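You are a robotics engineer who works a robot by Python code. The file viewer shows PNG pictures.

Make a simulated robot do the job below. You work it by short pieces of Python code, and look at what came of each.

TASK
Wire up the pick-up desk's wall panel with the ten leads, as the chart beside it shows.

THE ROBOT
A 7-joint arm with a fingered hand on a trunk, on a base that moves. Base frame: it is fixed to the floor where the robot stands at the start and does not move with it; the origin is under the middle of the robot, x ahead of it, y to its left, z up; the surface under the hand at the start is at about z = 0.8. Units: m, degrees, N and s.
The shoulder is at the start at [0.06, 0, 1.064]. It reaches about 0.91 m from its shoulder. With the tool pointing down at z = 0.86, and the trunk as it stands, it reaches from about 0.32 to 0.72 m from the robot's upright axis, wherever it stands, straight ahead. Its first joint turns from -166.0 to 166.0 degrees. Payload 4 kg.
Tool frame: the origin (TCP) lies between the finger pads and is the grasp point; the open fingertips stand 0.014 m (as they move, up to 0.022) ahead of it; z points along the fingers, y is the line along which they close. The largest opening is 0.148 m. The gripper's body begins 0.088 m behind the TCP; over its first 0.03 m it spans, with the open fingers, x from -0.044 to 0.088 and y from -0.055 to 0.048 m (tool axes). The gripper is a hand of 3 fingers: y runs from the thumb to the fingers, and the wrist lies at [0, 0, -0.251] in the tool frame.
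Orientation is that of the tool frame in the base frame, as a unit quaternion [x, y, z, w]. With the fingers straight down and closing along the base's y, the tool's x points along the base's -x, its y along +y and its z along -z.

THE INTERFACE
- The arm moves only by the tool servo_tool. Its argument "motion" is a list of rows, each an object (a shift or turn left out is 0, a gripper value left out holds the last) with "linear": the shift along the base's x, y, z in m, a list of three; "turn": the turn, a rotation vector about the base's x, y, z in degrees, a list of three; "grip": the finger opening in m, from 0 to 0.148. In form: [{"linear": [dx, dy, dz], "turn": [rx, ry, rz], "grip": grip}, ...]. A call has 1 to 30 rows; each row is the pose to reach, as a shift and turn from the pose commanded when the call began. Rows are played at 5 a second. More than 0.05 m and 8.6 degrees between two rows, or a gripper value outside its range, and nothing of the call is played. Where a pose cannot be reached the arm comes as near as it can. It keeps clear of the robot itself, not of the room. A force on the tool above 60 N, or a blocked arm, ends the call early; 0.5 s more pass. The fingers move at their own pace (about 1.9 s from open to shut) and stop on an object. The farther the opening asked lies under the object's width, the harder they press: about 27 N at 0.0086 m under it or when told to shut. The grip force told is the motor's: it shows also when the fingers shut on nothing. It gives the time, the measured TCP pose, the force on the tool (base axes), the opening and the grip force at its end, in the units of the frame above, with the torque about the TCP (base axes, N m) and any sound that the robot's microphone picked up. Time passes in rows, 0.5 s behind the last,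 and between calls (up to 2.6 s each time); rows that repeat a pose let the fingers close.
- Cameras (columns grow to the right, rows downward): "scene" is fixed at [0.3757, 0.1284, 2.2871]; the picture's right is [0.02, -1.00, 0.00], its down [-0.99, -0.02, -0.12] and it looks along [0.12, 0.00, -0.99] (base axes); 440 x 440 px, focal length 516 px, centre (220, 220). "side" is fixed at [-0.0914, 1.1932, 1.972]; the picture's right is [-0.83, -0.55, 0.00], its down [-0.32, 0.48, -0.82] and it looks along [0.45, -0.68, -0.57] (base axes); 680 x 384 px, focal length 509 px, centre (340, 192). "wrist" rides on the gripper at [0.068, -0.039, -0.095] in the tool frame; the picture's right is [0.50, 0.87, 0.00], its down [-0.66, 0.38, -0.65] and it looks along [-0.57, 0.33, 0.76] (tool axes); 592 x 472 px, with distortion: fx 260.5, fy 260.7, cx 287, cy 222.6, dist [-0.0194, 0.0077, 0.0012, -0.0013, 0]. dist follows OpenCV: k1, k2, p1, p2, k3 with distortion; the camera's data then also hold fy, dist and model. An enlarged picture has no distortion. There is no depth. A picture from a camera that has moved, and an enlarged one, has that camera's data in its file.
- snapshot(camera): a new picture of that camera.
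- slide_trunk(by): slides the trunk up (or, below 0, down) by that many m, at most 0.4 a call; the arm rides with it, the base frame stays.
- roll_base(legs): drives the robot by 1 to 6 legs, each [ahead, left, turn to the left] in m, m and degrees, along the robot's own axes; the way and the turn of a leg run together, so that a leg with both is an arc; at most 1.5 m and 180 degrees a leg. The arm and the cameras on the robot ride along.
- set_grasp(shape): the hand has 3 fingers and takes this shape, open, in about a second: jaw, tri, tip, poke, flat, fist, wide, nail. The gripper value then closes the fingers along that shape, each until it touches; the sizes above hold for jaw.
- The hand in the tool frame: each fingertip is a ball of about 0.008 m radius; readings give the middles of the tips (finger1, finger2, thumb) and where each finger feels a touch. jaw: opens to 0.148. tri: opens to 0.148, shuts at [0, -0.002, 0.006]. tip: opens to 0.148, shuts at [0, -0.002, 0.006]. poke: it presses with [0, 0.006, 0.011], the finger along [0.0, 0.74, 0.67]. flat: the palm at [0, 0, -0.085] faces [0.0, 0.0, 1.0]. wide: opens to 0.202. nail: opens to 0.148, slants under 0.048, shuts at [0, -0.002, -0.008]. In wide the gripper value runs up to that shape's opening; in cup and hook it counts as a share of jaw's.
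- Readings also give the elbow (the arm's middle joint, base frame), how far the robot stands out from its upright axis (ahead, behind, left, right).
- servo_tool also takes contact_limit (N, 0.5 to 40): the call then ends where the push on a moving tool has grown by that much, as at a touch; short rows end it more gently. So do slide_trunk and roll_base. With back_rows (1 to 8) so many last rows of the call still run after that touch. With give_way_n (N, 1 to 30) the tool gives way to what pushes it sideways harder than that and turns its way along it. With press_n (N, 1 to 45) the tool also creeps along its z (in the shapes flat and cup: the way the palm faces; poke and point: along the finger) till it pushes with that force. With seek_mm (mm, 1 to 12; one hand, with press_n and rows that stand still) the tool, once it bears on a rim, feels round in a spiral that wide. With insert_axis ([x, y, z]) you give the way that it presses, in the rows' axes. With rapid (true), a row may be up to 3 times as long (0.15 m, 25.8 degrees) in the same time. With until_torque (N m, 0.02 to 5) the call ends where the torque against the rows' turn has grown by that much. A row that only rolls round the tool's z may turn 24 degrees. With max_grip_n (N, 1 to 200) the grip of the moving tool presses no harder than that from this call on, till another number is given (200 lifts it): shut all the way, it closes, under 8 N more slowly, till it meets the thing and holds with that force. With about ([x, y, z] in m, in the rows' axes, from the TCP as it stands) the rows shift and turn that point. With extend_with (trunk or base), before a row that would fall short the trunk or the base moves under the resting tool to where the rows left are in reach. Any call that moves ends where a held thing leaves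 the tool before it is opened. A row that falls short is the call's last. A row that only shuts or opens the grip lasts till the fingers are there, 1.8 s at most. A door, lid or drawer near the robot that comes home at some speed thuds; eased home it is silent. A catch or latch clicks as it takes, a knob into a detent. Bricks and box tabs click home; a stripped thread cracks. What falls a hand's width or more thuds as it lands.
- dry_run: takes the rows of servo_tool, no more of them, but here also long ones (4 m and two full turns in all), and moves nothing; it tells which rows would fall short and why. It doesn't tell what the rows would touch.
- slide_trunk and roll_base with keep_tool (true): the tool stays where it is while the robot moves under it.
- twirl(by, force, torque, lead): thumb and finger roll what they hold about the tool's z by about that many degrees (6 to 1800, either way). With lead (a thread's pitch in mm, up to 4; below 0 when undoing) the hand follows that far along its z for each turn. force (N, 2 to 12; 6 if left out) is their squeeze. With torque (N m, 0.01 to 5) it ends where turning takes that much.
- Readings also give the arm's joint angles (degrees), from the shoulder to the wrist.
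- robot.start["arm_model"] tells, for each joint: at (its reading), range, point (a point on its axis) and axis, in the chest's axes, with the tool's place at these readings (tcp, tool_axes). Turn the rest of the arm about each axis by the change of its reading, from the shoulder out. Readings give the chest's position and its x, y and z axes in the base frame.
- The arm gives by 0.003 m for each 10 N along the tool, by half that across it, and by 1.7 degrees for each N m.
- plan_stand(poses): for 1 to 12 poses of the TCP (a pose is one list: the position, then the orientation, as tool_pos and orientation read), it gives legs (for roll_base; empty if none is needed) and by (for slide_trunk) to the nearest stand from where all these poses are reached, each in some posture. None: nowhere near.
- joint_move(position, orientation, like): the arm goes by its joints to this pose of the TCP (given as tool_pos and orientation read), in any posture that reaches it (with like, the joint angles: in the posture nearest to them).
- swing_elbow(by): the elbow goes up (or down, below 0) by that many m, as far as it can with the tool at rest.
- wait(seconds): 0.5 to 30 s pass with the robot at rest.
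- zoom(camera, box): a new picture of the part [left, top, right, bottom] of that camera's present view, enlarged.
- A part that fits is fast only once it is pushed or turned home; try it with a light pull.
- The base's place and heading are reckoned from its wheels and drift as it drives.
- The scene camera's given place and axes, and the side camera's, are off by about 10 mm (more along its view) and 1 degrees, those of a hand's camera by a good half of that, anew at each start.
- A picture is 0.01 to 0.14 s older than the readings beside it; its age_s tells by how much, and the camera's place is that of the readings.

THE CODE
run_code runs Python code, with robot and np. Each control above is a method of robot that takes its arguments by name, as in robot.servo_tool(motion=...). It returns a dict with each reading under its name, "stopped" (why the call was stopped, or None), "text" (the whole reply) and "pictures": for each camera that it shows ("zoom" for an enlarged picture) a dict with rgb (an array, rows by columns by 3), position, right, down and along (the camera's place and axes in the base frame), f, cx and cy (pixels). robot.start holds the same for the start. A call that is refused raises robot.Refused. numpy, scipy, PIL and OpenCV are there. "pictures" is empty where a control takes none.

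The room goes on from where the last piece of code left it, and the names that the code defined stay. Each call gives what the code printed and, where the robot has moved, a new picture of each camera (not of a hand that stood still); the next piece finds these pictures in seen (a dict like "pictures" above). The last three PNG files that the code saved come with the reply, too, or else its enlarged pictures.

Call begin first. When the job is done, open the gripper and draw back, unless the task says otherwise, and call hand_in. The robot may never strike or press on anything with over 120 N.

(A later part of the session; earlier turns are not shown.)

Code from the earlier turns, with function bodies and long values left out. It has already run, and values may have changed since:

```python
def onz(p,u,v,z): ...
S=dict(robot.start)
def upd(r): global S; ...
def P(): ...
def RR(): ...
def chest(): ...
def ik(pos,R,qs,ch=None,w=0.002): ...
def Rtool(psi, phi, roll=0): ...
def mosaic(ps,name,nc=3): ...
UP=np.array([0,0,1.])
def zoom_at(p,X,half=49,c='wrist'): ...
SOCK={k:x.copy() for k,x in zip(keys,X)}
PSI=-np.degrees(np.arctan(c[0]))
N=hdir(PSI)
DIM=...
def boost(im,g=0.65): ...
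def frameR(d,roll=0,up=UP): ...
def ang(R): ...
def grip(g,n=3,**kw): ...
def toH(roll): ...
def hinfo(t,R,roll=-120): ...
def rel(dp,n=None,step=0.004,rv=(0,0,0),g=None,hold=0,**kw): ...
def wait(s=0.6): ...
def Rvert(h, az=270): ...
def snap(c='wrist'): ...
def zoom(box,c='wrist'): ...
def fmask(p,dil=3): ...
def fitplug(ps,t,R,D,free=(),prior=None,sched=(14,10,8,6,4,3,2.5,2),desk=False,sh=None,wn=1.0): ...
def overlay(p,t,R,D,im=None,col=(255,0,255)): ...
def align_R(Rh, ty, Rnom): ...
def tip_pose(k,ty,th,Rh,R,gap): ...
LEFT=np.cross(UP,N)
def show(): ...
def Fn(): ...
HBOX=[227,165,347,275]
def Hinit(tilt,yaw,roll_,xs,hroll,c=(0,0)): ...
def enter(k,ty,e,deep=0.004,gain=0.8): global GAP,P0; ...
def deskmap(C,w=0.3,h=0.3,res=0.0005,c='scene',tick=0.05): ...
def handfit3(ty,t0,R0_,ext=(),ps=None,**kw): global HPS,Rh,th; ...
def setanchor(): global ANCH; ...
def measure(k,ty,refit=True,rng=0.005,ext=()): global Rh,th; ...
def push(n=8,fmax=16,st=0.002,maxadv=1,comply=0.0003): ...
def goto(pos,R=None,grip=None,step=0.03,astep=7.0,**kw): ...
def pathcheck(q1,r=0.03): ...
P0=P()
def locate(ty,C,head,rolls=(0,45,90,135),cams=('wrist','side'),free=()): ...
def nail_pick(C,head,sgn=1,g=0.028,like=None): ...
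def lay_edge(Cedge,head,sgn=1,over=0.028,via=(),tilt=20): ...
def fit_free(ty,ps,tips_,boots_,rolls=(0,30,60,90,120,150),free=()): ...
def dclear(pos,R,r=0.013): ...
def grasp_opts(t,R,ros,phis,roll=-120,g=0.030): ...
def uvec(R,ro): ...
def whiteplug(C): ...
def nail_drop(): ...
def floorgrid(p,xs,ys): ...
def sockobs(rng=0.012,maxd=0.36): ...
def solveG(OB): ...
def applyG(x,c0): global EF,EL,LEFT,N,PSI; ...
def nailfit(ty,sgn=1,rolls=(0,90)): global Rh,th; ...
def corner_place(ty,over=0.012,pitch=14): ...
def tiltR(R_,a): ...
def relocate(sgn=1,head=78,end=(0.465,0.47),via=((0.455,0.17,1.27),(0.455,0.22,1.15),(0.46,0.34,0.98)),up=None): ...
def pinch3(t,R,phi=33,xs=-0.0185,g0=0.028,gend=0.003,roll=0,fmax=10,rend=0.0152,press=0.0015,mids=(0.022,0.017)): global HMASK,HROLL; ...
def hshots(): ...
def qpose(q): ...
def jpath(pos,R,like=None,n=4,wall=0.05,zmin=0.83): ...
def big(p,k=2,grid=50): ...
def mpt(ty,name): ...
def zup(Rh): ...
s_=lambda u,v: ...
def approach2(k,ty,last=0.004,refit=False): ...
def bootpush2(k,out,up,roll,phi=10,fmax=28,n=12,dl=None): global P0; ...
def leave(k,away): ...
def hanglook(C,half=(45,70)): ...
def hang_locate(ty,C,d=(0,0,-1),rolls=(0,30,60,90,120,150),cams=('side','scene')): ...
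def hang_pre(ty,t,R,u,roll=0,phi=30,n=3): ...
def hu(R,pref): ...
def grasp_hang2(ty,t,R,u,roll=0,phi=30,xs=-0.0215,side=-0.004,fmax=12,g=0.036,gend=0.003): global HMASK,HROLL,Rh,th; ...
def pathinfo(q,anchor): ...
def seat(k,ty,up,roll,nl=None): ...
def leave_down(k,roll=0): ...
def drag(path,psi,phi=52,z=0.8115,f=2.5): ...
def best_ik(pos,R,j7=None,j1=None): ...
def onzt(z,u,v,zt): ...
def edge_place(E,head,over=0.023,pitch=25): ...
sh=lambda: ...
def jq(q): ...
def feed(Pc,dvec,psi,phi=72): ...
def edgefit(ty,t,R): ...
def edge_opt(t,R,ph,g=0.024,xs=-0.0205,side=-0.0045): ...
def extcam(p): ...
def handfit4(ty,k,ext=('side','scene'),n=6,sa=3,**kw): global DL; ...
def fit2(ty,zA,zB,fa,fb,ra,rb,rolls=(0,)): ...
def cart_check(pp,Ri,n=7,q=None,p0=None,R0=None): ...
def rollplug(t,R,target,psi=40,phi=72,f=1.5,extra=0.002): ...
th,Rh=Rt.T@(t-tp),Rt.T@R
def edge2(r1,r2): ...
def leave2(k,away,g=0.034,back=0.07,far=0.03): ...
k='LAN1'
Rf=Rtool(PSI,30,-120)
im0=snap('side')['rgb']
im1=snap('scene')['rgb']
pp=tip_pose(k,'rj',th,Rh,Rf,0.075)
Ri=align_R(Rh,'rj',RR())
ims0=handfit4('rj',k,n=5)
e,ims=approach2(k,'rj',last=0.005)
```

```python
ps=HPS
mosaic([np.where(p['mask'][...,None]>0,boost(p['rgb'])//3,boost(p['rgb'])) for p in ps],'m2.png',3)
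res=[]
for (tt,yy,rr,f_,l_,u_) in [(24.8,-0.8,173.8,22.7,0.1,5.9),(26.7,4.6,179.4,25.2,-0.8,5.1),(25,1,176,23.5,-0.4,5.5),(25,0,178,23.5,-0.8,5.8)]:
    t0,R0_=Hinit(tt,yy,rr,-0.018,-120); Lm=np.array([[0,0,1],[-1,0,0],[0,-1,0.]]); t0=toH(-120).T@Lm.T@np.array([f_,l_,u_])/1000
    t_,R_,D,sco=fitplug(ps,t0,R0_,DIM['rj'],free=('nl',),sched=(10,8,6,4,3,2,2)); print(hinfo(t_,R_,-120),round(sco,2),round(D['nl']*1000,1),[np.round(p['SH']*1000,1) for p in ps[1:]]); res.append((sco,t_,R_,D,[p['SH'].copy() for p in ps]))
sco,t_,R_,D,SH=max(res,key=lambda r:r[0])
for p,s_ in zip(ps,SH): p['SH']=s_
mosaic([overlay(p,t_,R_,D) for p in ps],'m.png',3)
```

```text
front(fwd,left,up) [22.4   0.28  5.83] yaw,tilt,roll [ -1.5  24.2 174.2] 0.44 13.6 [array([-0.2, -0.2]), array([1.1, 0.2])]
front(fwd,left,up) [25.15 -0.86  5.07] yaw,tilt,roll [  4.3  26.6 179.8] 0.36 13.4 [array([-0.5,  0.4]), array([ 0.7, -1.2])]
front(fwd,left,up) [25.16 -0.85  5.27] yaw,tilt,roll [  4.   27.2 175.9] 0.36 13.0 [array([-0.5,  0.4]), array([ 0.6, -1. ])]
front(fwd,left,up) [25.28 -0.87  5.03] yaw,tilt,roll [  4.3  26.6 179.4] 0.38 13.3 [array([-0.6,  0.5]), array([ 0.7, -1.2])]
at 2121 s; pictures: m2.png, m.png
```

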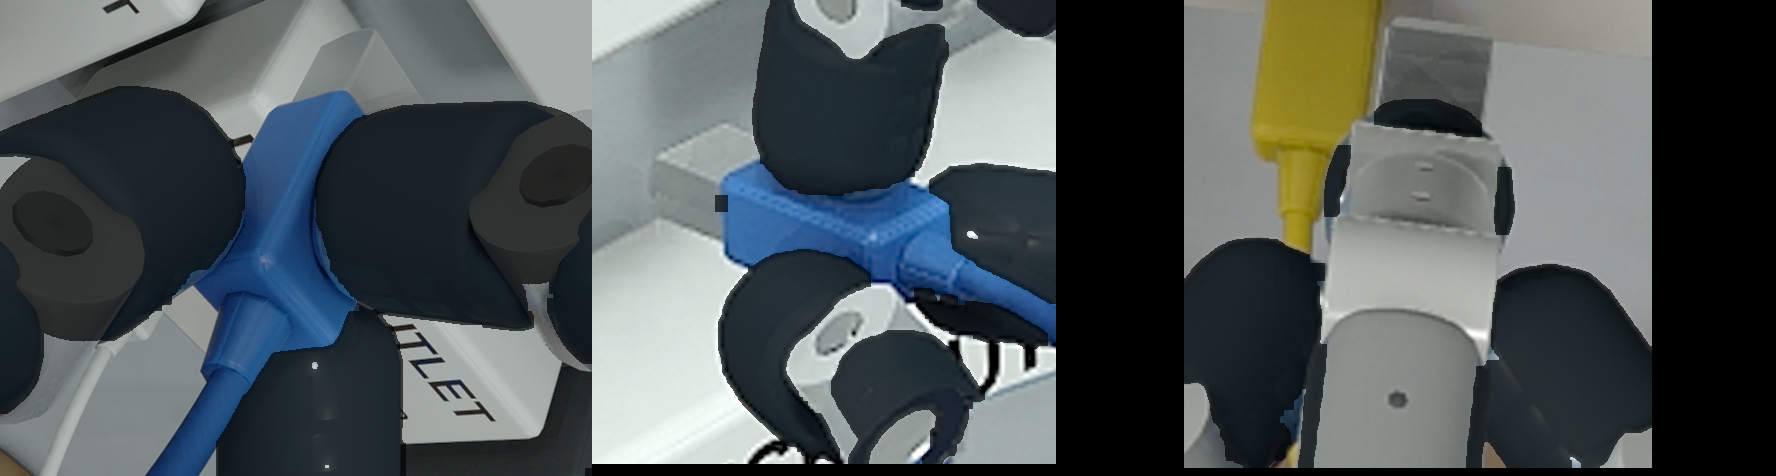

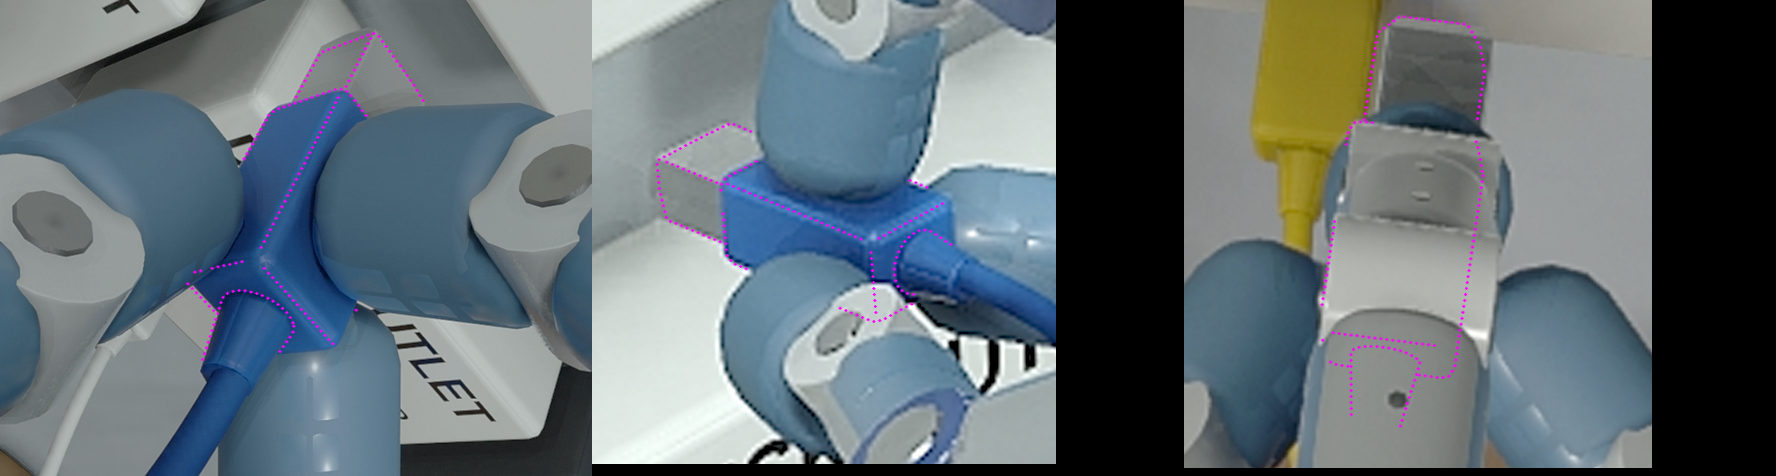

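```python
th,Rh=t_,R_; setanchor()
Ri=align_R(Rh,'rj',RR()); rv=np.degrees((Ri*RR().inv()).as_rotvec()); tipv=th+Rh[:,0]*DIM['rj']['nl']
rel(LEFT*0.001-(Ri.apply(tipv)-RR().apply(tipv)),rv=rv,step=0.003,hold=1)
e,ims=measure(k,'rj',refit=False); mosaic(ims,'m.png',1)
```

```text
LAN1: cam [-0.4 -0.7  0. ] [] 1.04 | err n,l,u [ 5.32 -0.49 -0.37] | plug ypr [ -0.1  -0.2 179.9] | fit 0.00 front(fwd,left,up) [22.4   0.28  5.83] yaw,tilt,roll [ -1.5  24.2 174.2] gap 0.0170
at 2122 s; pictures: scene, wrist, side, m.png
```

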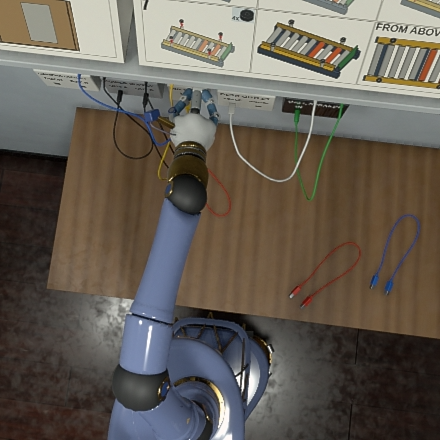

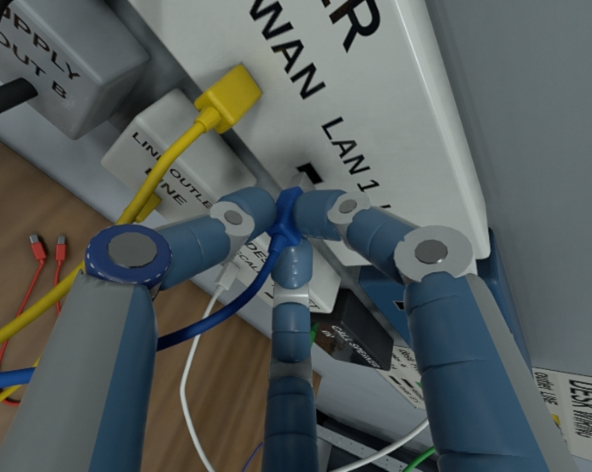

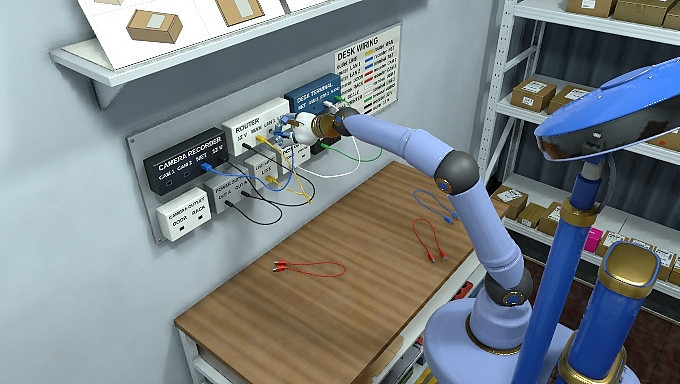

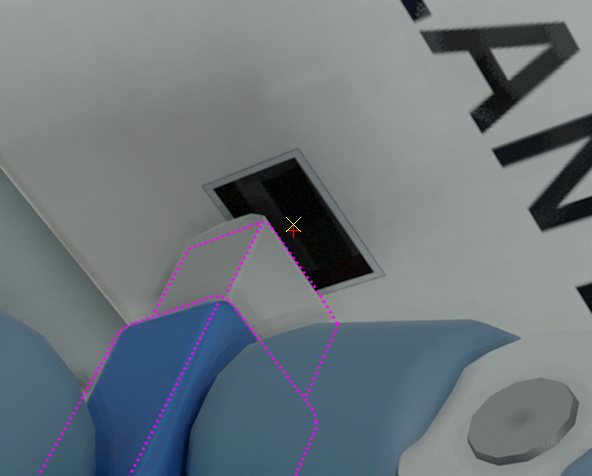

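```python
ok=enter(k,'rj',e,deep=0.003,gain=0.6); z0=boost(zoom(HBOX)['rgb'])
if ok or (P()-P0)@N>0.0015: got=push(10,fmax=14.5,st=0.002,maxadv=0.017); print(got); show()
mosaic([z0,boost(zoom(HBOX)['rgb'])],'m.png',2)
```

```text
t 2126.2 pos [0.7504, 0.1977, 1.2822] F(n,l,u) [-1.3  0.6  0.6] gap 0.0161 gf 7.0 r [11.7 14.8 14.5] touch XXX
adv 0.1 STOP
at 2126 s; pictures: scene, wrist, side, m.png
```

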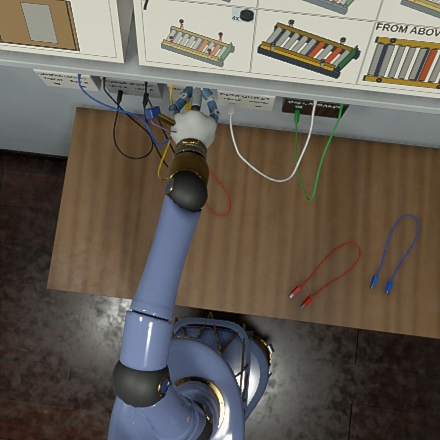

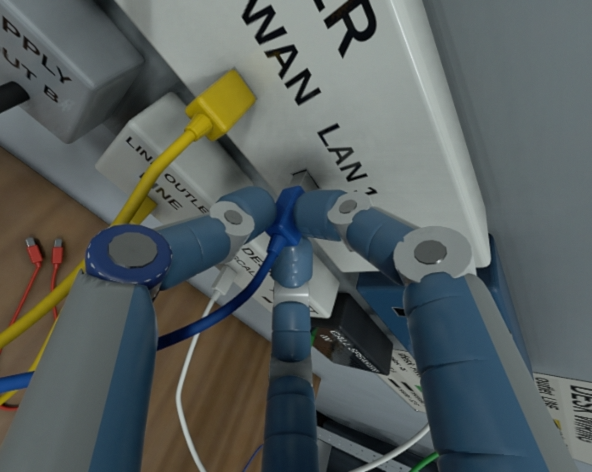

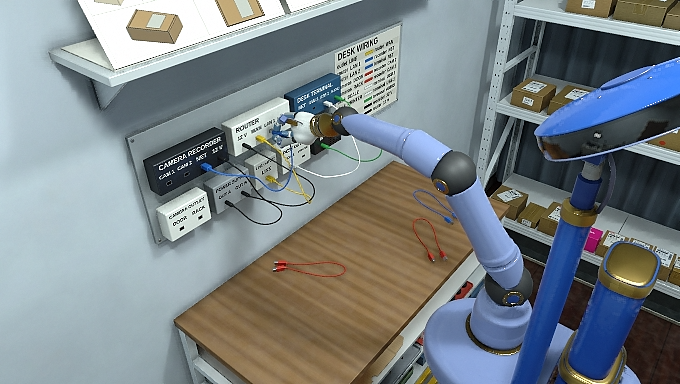

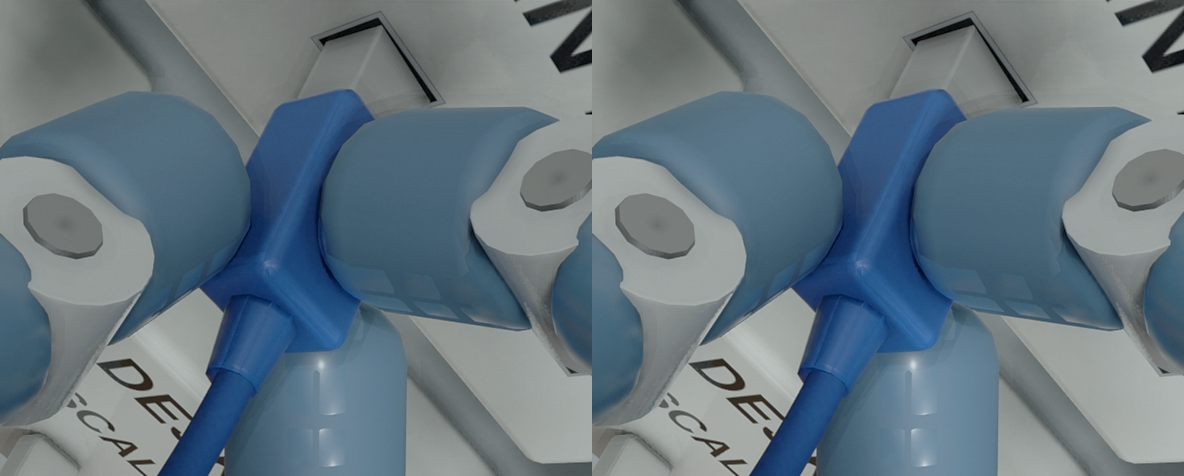

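```python
rel(UP*0.0005+LEFT*0.0004,hold=1)
got=push(3,fmax=7,st=0.0015,maxadv=0.017); z0=boost(zoom(HBOX)['rgb'])
if (P()-P0)@N>0.003 and Fn()<7: got=push(9,fmax=14.5,st=0.002,maxadv=0.017); print(got); show()
mosaic([z0,boost(zoom(HBOX)['rgb'])],'m.png',2)
```

```text
adv -0.1 [-3.1  0.1  0.2] gap 0.0166  
    adv 0.2 [-4.8  0.4  0.8] gap 0.0165  
    adv 2.9 [-5.   1.   0.1] gap 0.0166
at 2130 s; pictures: scene, wrist, side, m.png
```

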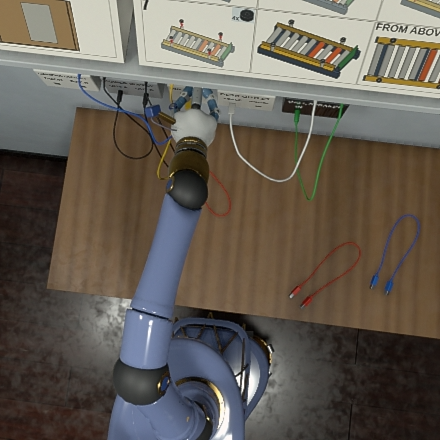

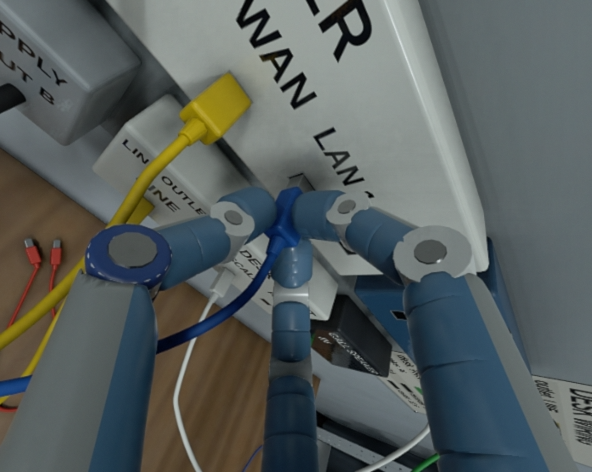

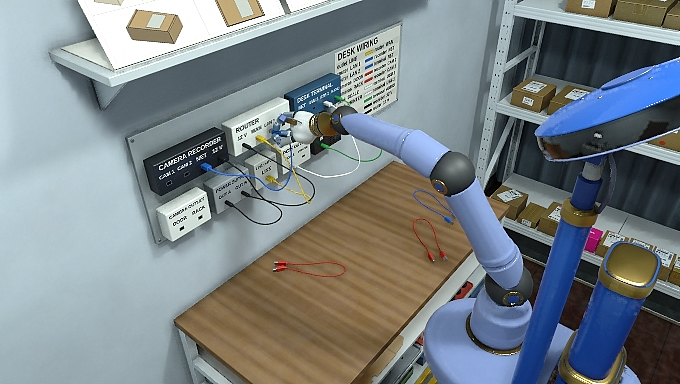

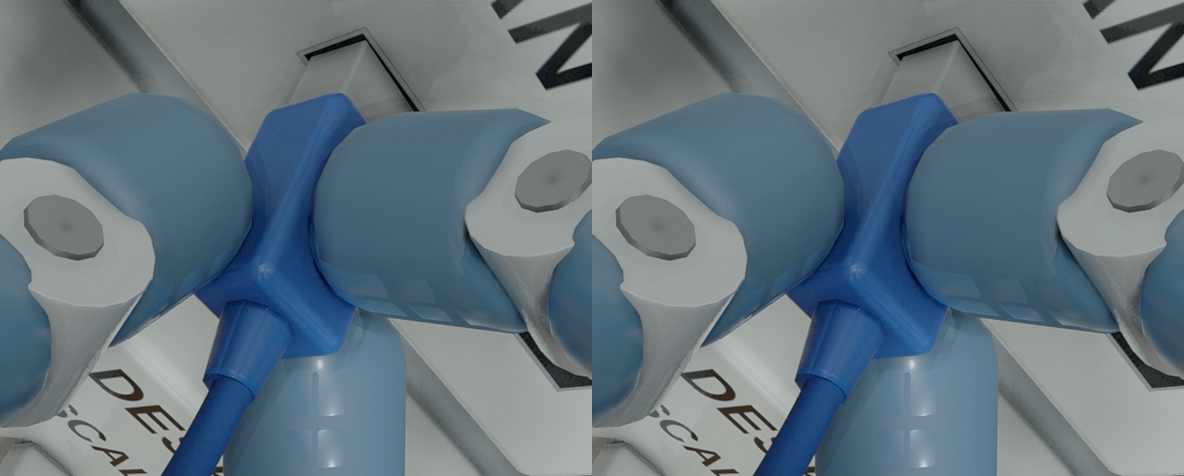

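```python
got=push(10,fmax=14.5,st=0.002,maxadv=0.017); print(got); show()
mosaic([boost(zoom(HBOX)['rgb'])],'m.png',1)
```

```text
adv 4.3 [-5.8  0.   1.1] gap 0.0166  
    adv 6.7 [-8.   0.6 -0.9] gap 0.0166  
    adv 7.9 [-9.9 -0.9 -0.5] gap 0.018  
    adv 7.9 [-12.1   0.   -0.4] gap 0.018  
    adv 8.6 [-13.2   0.6   0.3] gap 0.0181  
    adv 13.6 [-9.   0.6  0.5] gap 0.0181  
    adv 15.3 [-9.5  0.1  0.3] gap 0.0169 SNAP 
    adv 16.7 [-11.1  -0.1   0.3] gap 0.0177  
    adv 17.4 [-12.4   1.    2. ] gap 0.0176  
True
t 2141.0 pos [0.7678, 0.1971, 1.2843] F(n,l,u) [-12.4   1.    2. ] gap 0.0176 gf 9.9 r [ 9.1 12.9 13.7] touch XXX
at 2141 s; pictures: scene, wrist, side, m.png
```

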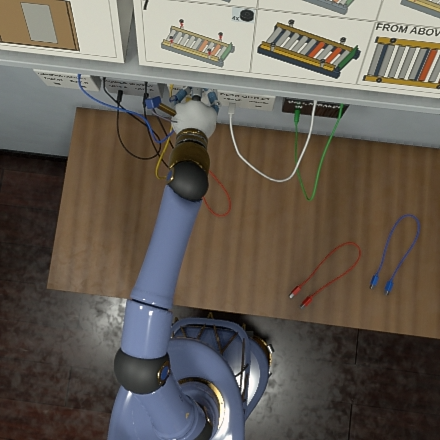

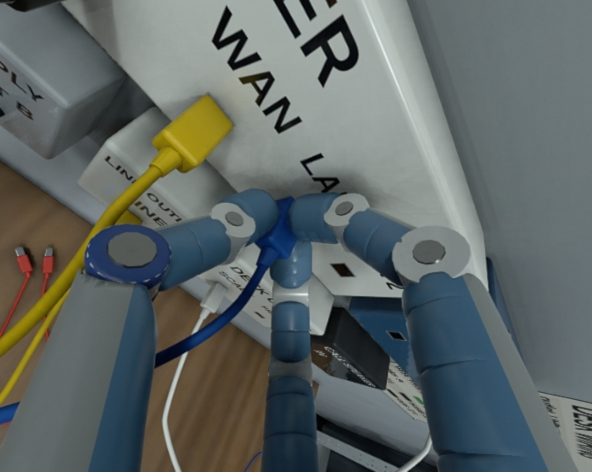

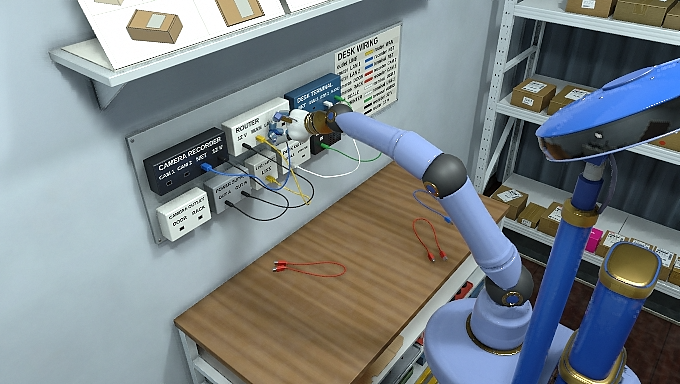

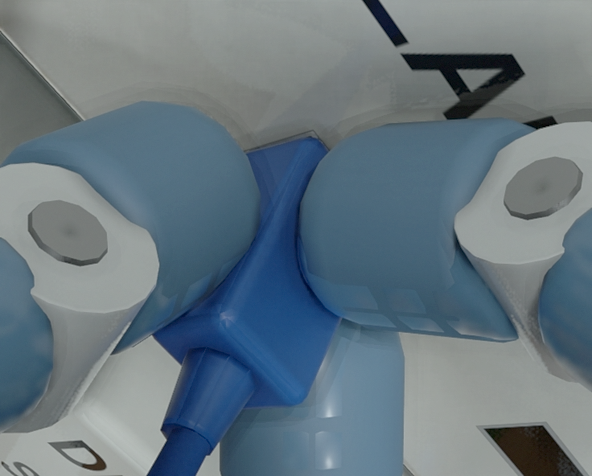

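```python
leave2('LAN1',UP); goto(P()-N*0.08,RR(),step=0.02); BLUE=False
c=zoom_at(snap('side'),SOCK['WAN']-N*0.05,90,'side'); im=deskmap(np.array([0.40,-0.13]),0.36,0.36,0.0006); mosaic([c,im],'m.png',2)
```

```text
t 2144.2 pos [0.7648, 0.1966, 1.2838] F(n,l,u) [-4.5  0.2 -0.9] gap 0.0346 gf 0.0 r [20.4 24.2 24.9] touch X--
t 2152.1 pos [0.6726, 0.2086, 1.3544] F(n,l,u) [ 0. -0. -0.] gap 0.0344 gf 0.0 r [25.4 24.2 24.9] touch ---
clear
at 2153 s; pictures: scene, wrist, side, m.png
```

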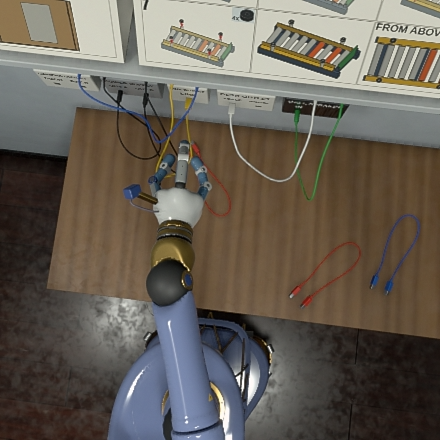

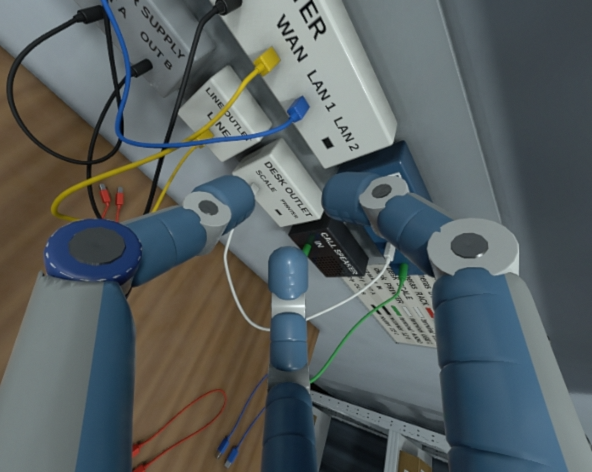

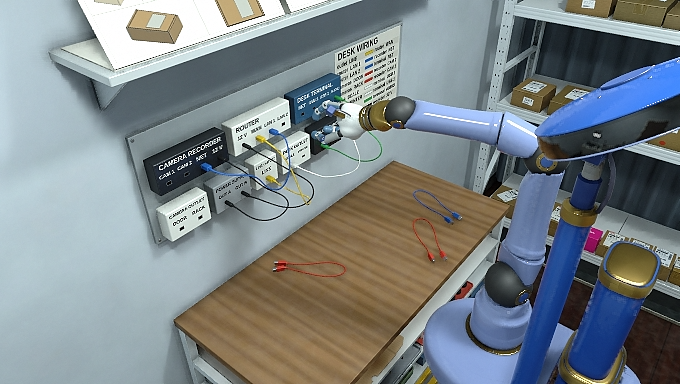

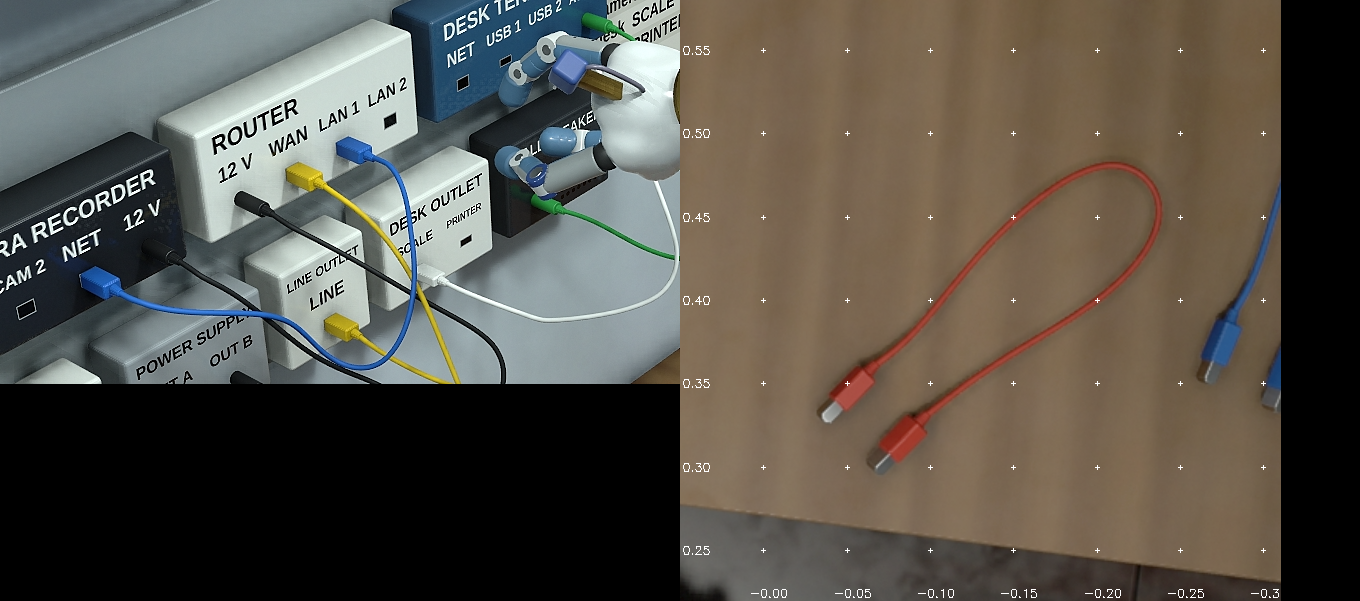

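```python
goto(np.array([0.5,0.3,1.3]),RR(),step=0.025); grip(0.148,2)
Rl=Rvert(-70,150); pl=np.array([0.17,0.70,0.95]); q,e,a_=best_ik(pl,Rl); print(q.round(0),e,pathcheck(q),pathinfo(q,pl)[1])
jpath(pl,Rl,n=4); wait(0.5); p=snap()
im=floorgrid(p,np.arange(-0.6,0.5,0.1),np.arange(0.1,0.9,0.1)); z=zoom_at(p,np.array([0.2,0.43,0.0]),75); mosaic([im,boost(z['rgb'])],'m.png',2)
```

```text
[-83.  30.  -2.  95.   1.  55.  85.] 6.998144203856572e-06 (0.27, 0.935) [[0.5, 0.3, 1.3], [0.5, 0.39, 1.25], [0.47, 0.47, 1.19], [0.42, 0.55, 1.13], [0.36, 0.62, 1.07], [0.27, 0.67, 1.01], [0.17, 0.7, 0.95]]
jpath [-81.1, 29.6, 0.8, 95.2, -0.6, 55.1, 86.5] 0.27 0.935
at 2162 s; pictures: scene, wrist, side, m.png
```

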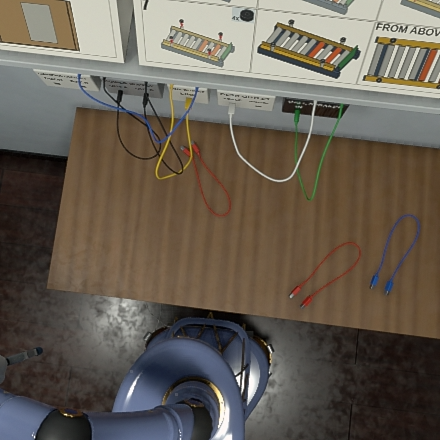

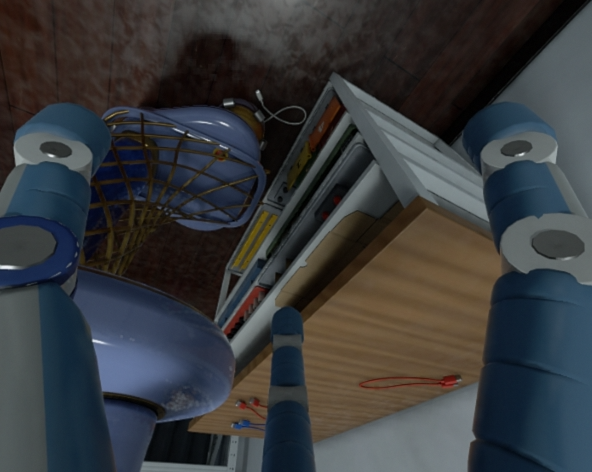

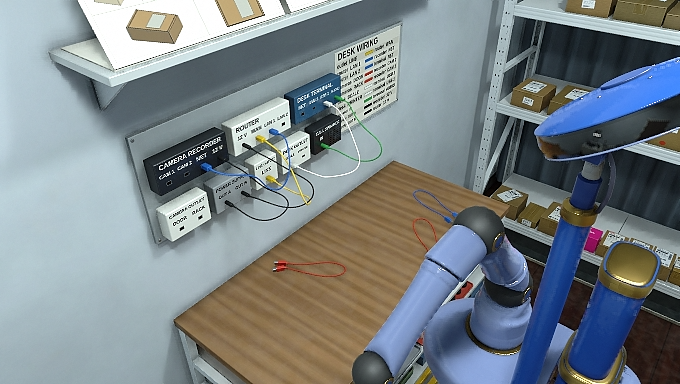

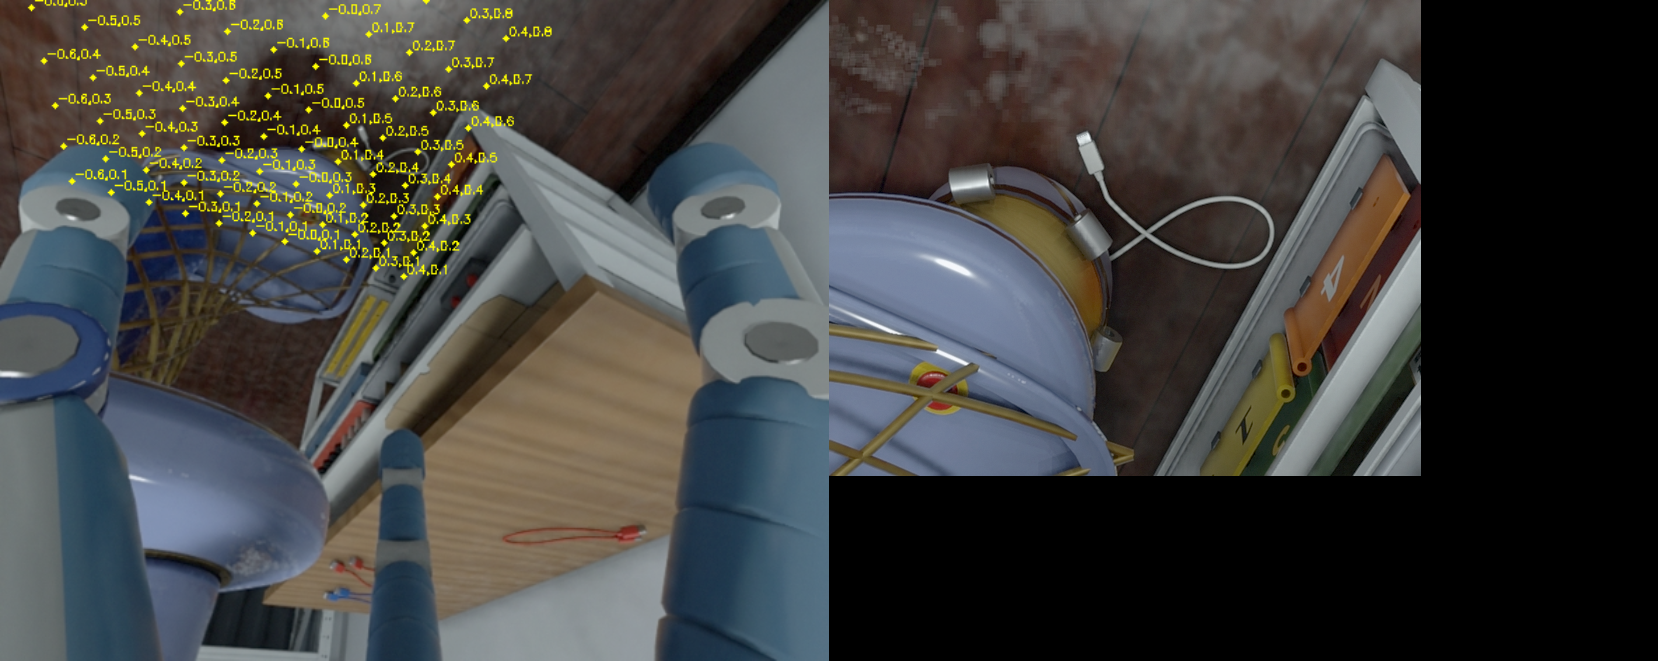

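```python
Rl2=Rvert(-125,150); goto(np.array([-0.05,0.72,0.98]),Rl2,step=0.025,astep=6); wait(0.5); p=snap(); print(S['joint angles'],S['stands out'])
im=floorgrid(p,np.arange(-1.0,-0.1,0.2),np.arange(-0.4,0.9,0.2)); mosaic([im],'m.png',1)
```

```text
near joint limit [-103.9   29.6    4.7   89.3   -2.6   61.3  168.3]
[-103.9, 29.7, 4.7, 89.3, -2.6, 61.2, 168.2] [0.261, 0.295, 0.573, 0.305]
at 2165 s; pictures: scene, wrist, side, m.png
```

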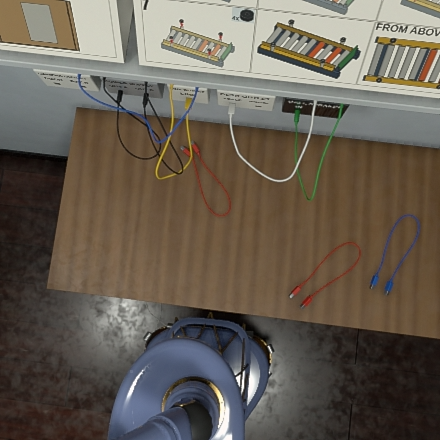

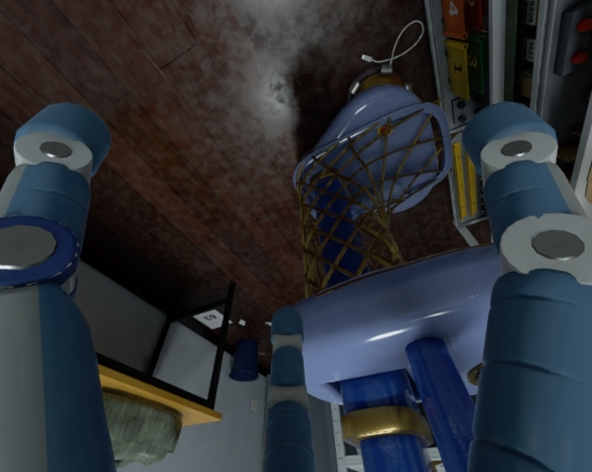

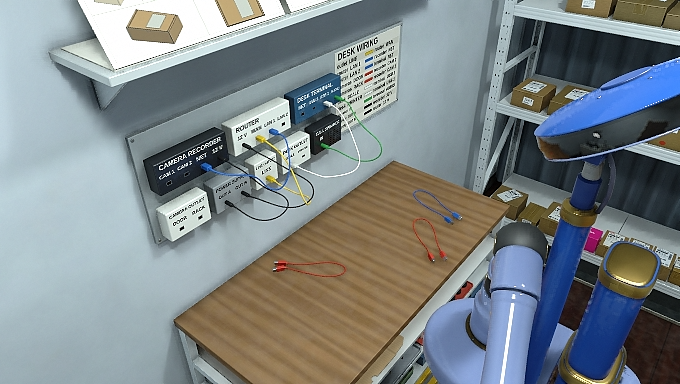

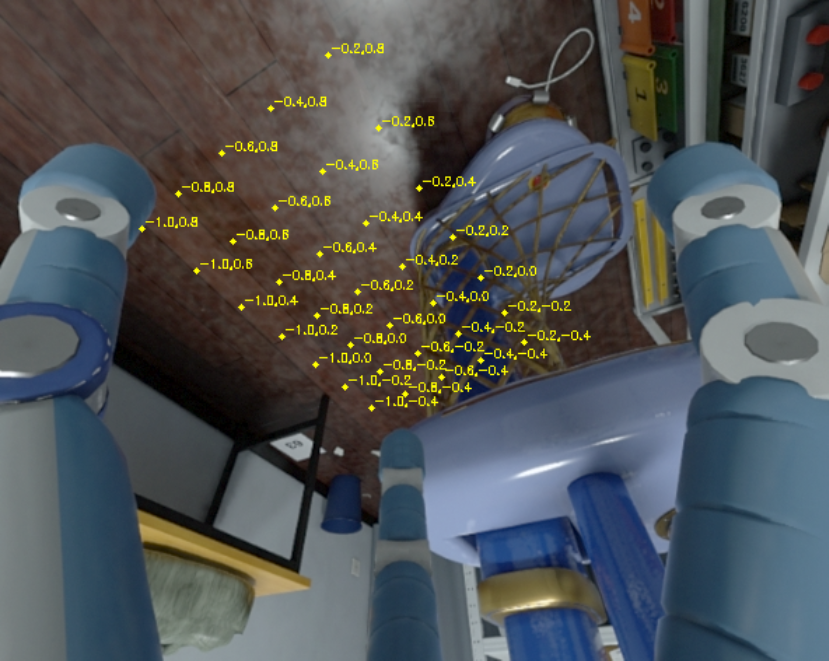

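```python
goto(np.array([0.2,0.66,0.98]),Rvert(-50,150),step=0.025,astep=6)
B0=np.array(S['robot x, y, heading']); upd(robot.roll_base(legs=[[-0.30,0,0]])); show(); print(S['robot x, y, heading'],S['text'][:200])
wait(0.5); p=snap(); z=zoom_at(p,np.array([0.2,0.43,0.0]),85); mosaic([boost(z['rgb'])],'m.png',1)
```

```text
t 2170.2 pos [-0.0968, 0.6907, 0.9808] F(n,l,u) [0.5 0.4 0.4] gap 0.148 gf 0.0 r [81.7 82.3 82. ] touch ---
[-0.3059, 0.2682, -5.8] time: 2170.2
tool_pos: [-0.0968, 0.6907, 0.9808]
orientation: [0.642, 0.766, 0.001, 0.001]
contact_force: [0.5, 0.3, 0.4]
torque: [0.0, -0.03, -0.01]
finger_gap: 0.148
gripper_force: 0.0
shape: jaw
fi
at 2171 s; pictures: scene, wrist, side, m.png
```

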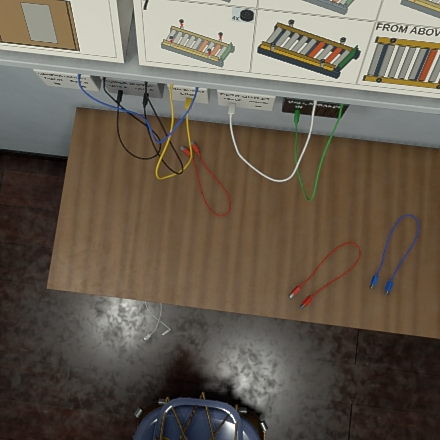

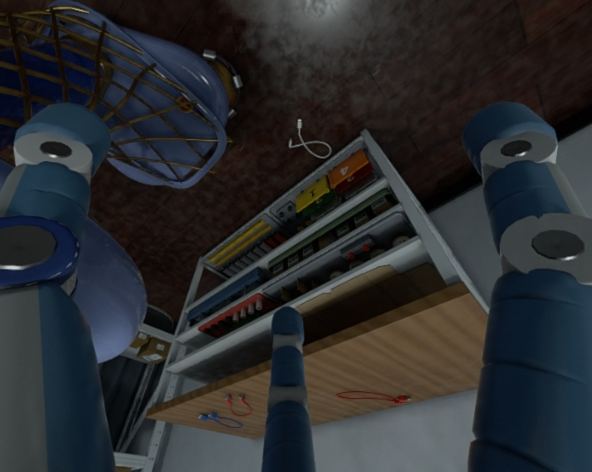

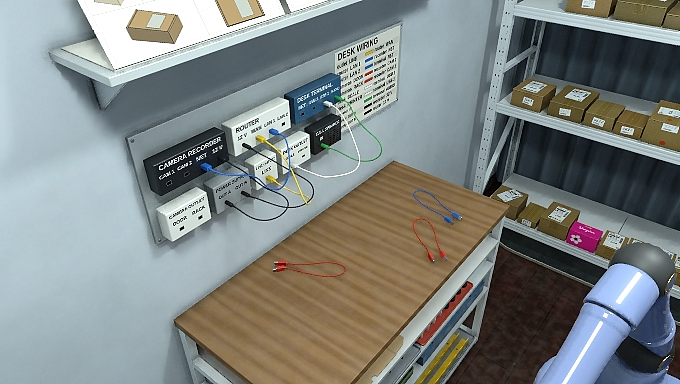

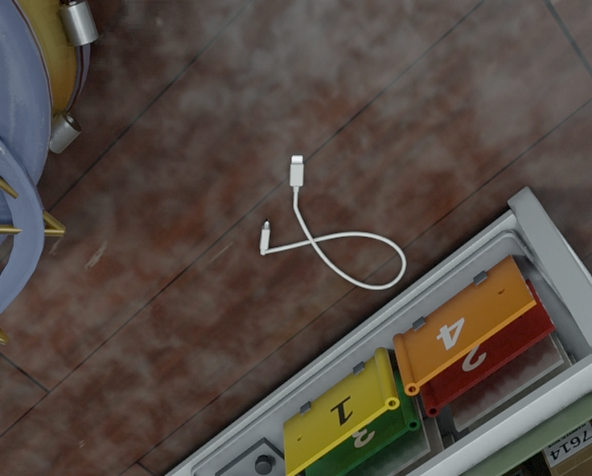

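```python
nB=onz(z,267,224,0.007); bB=onz(z,263,253,0.007); CB=onz(z,265,239,0.007); headB=np.degrees(np.arctan2(*(nB-bB)[[1,0]])); cord=onz(z,300,245,0.003); print(CB,headB,onz(z,297,174,0.005),np.degrees(np.arctan2(*(cord-bB)[[1,0]])))
upd(robot.slide_trunk(by=-0.3)); upd(robot.slide_trunk(by=-0.2)); print(chest()[0],P())
for sgn in (1,-1):
    Rv=Rvert(headB+90*sgn,270); q,e,a_=best_ik(np.r_[CB[:2],0.0],Rv); print(sgn,q.round(0),round(e,4),'cam',(np.r_[CB[:2],0.0]+Rv.apply([0.068,-0.039,-0.095])).round(2))
```

```text
[0.1688 0.41   0.007 ] 122.94560618213451 [0.1466 0.4938 0.005 ] 50.4366741852432
[-0.3069  0.2675  0.5816] [-0.0975  0.6891  0.4806]
1 [-25.  88.   1.  80.  -6.  12.  -9.] 0.0 cam [0.1  0.45 0.1 ]
-1 [-30.  88.  -6.  80.  27.  13. 145.] 0.0 cam [0.24 0.37 0.1 ]
at 2178 s; pictures: scene, wrist, side
```

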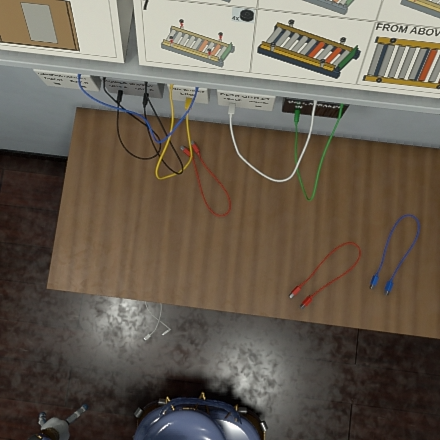

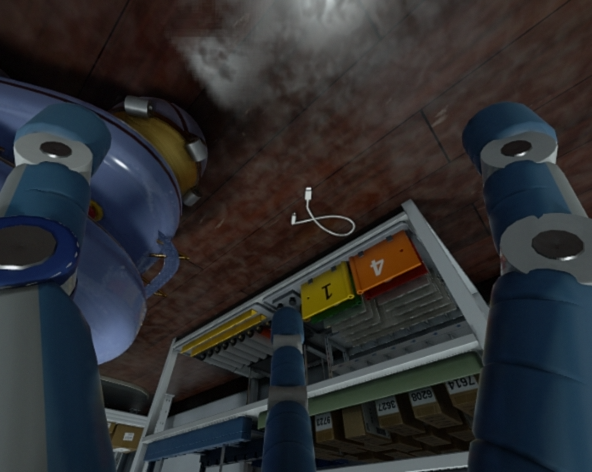

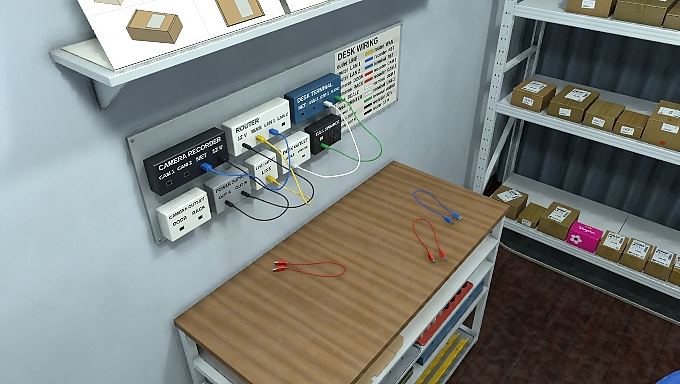

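```python
sgn=-1; grip(0.06,2); Rv=Rvert(headB+90*sgn,270); p1=np.r_[CB[:2]-[0.03,0],0.20]
q,e,a_=ik(p1,Rv,[-35,60,-12,95,30,25,150]); print(q.round(0),e,pathinfo(q,p1)[1],S['joint angles'])
jpath(p1,Rv,like=q,n=3,zmin=0.1,wall=0.3)
goto(np.r_[CB[:2],0.07],Rv,step=0.015); wait(1); print(S['joint angles'])
p=snap(); z=zoom_at(p,CB,70); mosaic([z],'m.png',1)
```

```text
[-35.  54. -10. 111.  27.  17. 144.] 2.315076941916725e-06 [[-0.1, 0.69, 0.48], [-0.05, 0.68, 0.43], [-0.0, 0.65, 0.38], [0.04, 0.61, 0.33], [0.08, 0.56, 0.28], [0.12, 0.49, 0.24], [0.14, 0.41, 0.2]] [-65.7, 23.3, 13.9, 100.5, -6.6, 56.9, 66.2]
jpath [-35.6, 53.9, -10.4, 111.2, 29.7, 17.7, 142.2] 0.576 0.185
[-32.1, 75.8, -7.8, 92.1, 32.2, 14.2, 139.8]
at 2187 s; pictures: scene, wrist, side, m.png
```

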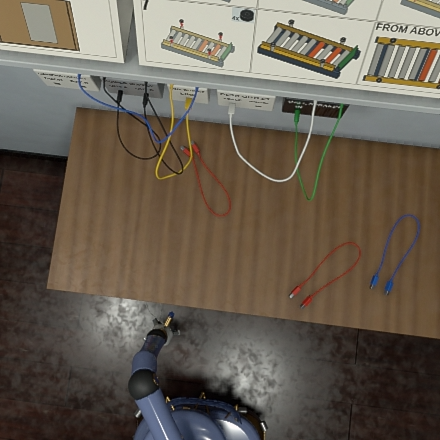

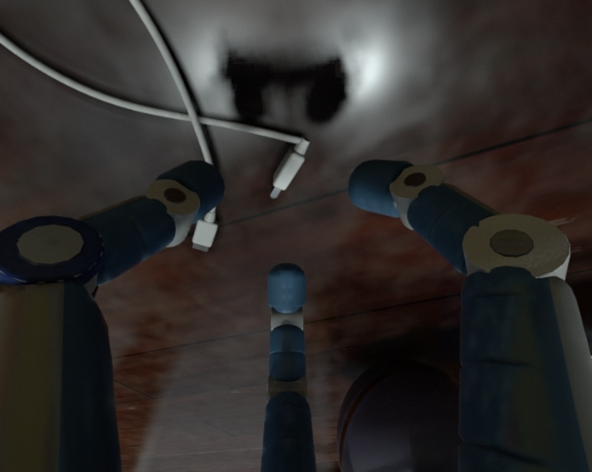

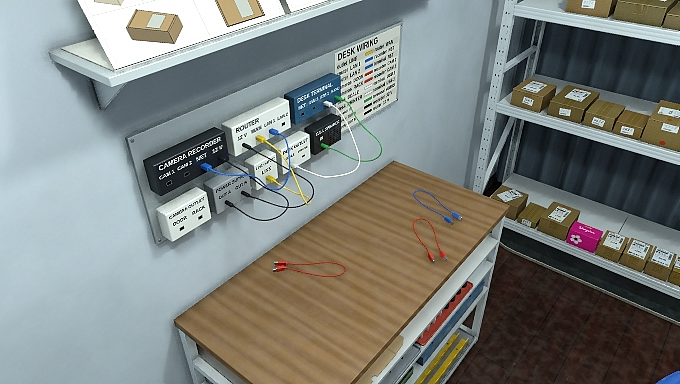

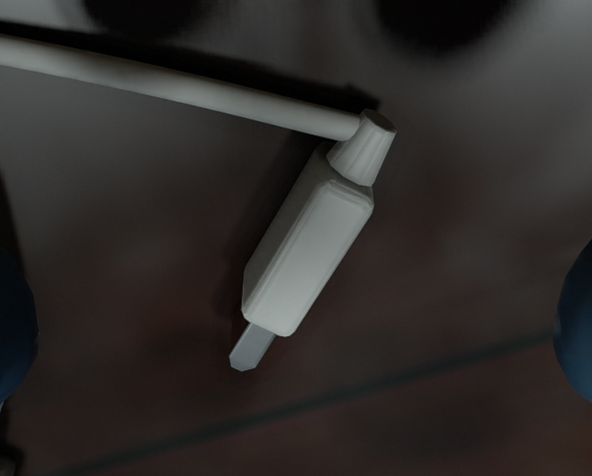

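```python
f_=onz(z,268,325,0.0145); r_=onz(z,351,197,0.0145); Cn=(f_+r_)/2; Cn[2]=0.0074; d=(f_-r_)/np.linalg.norm(f_-r_); print(Cn,np.linalg.norm(f_-r_),np.degrees(np.arctan2(d[1],d[0])))
z['mask']=fmask(z); ZD=0.0
res=[fitplug([z],Cn+d*0.013,frameR(d,ro),DIM['usb'],desk=True,sched=(16,10,8,6,4,3,2)) for ro in (90,75,105)]; ZD=0.8
t,R,D,sco=max(res,key=lambda r:r[3]); print(t,ang(R),sco); imf=overlay(z,t,R,D)
CB=t-R[:,0]*0.0125; headB=ang(R)[0]; print(CB,headB)
Rv=Rvert(headB+90*sgn,270); p0=np.r_[CB[:2],-0.001]+Rv.apply([0,0.003,0])
upd(robot.set_grasp(shape='nail')); goto(p0+UP*0.04,Rv,grip=0.024,max_grip_n=200); grip(0.024,3)
goto(p0+UP*0.02,Rv,step=0.006); wait(0.5); im0=boost(zoom([207,160,367,288])['rgb']); mosaic([imf,im0],'m.png',2)
```

```text
[0.1681 0.4086 0.0074] 0.023387284631732213 123.18744493783173
[0.1611 0.4194 0.0077] [124.4   0.2  92.6] 0.6236620988874209
[0.1682 0.4091 0.0077] 124.4
at 2192 s; pictures: scene, wrist, side, m.png
```

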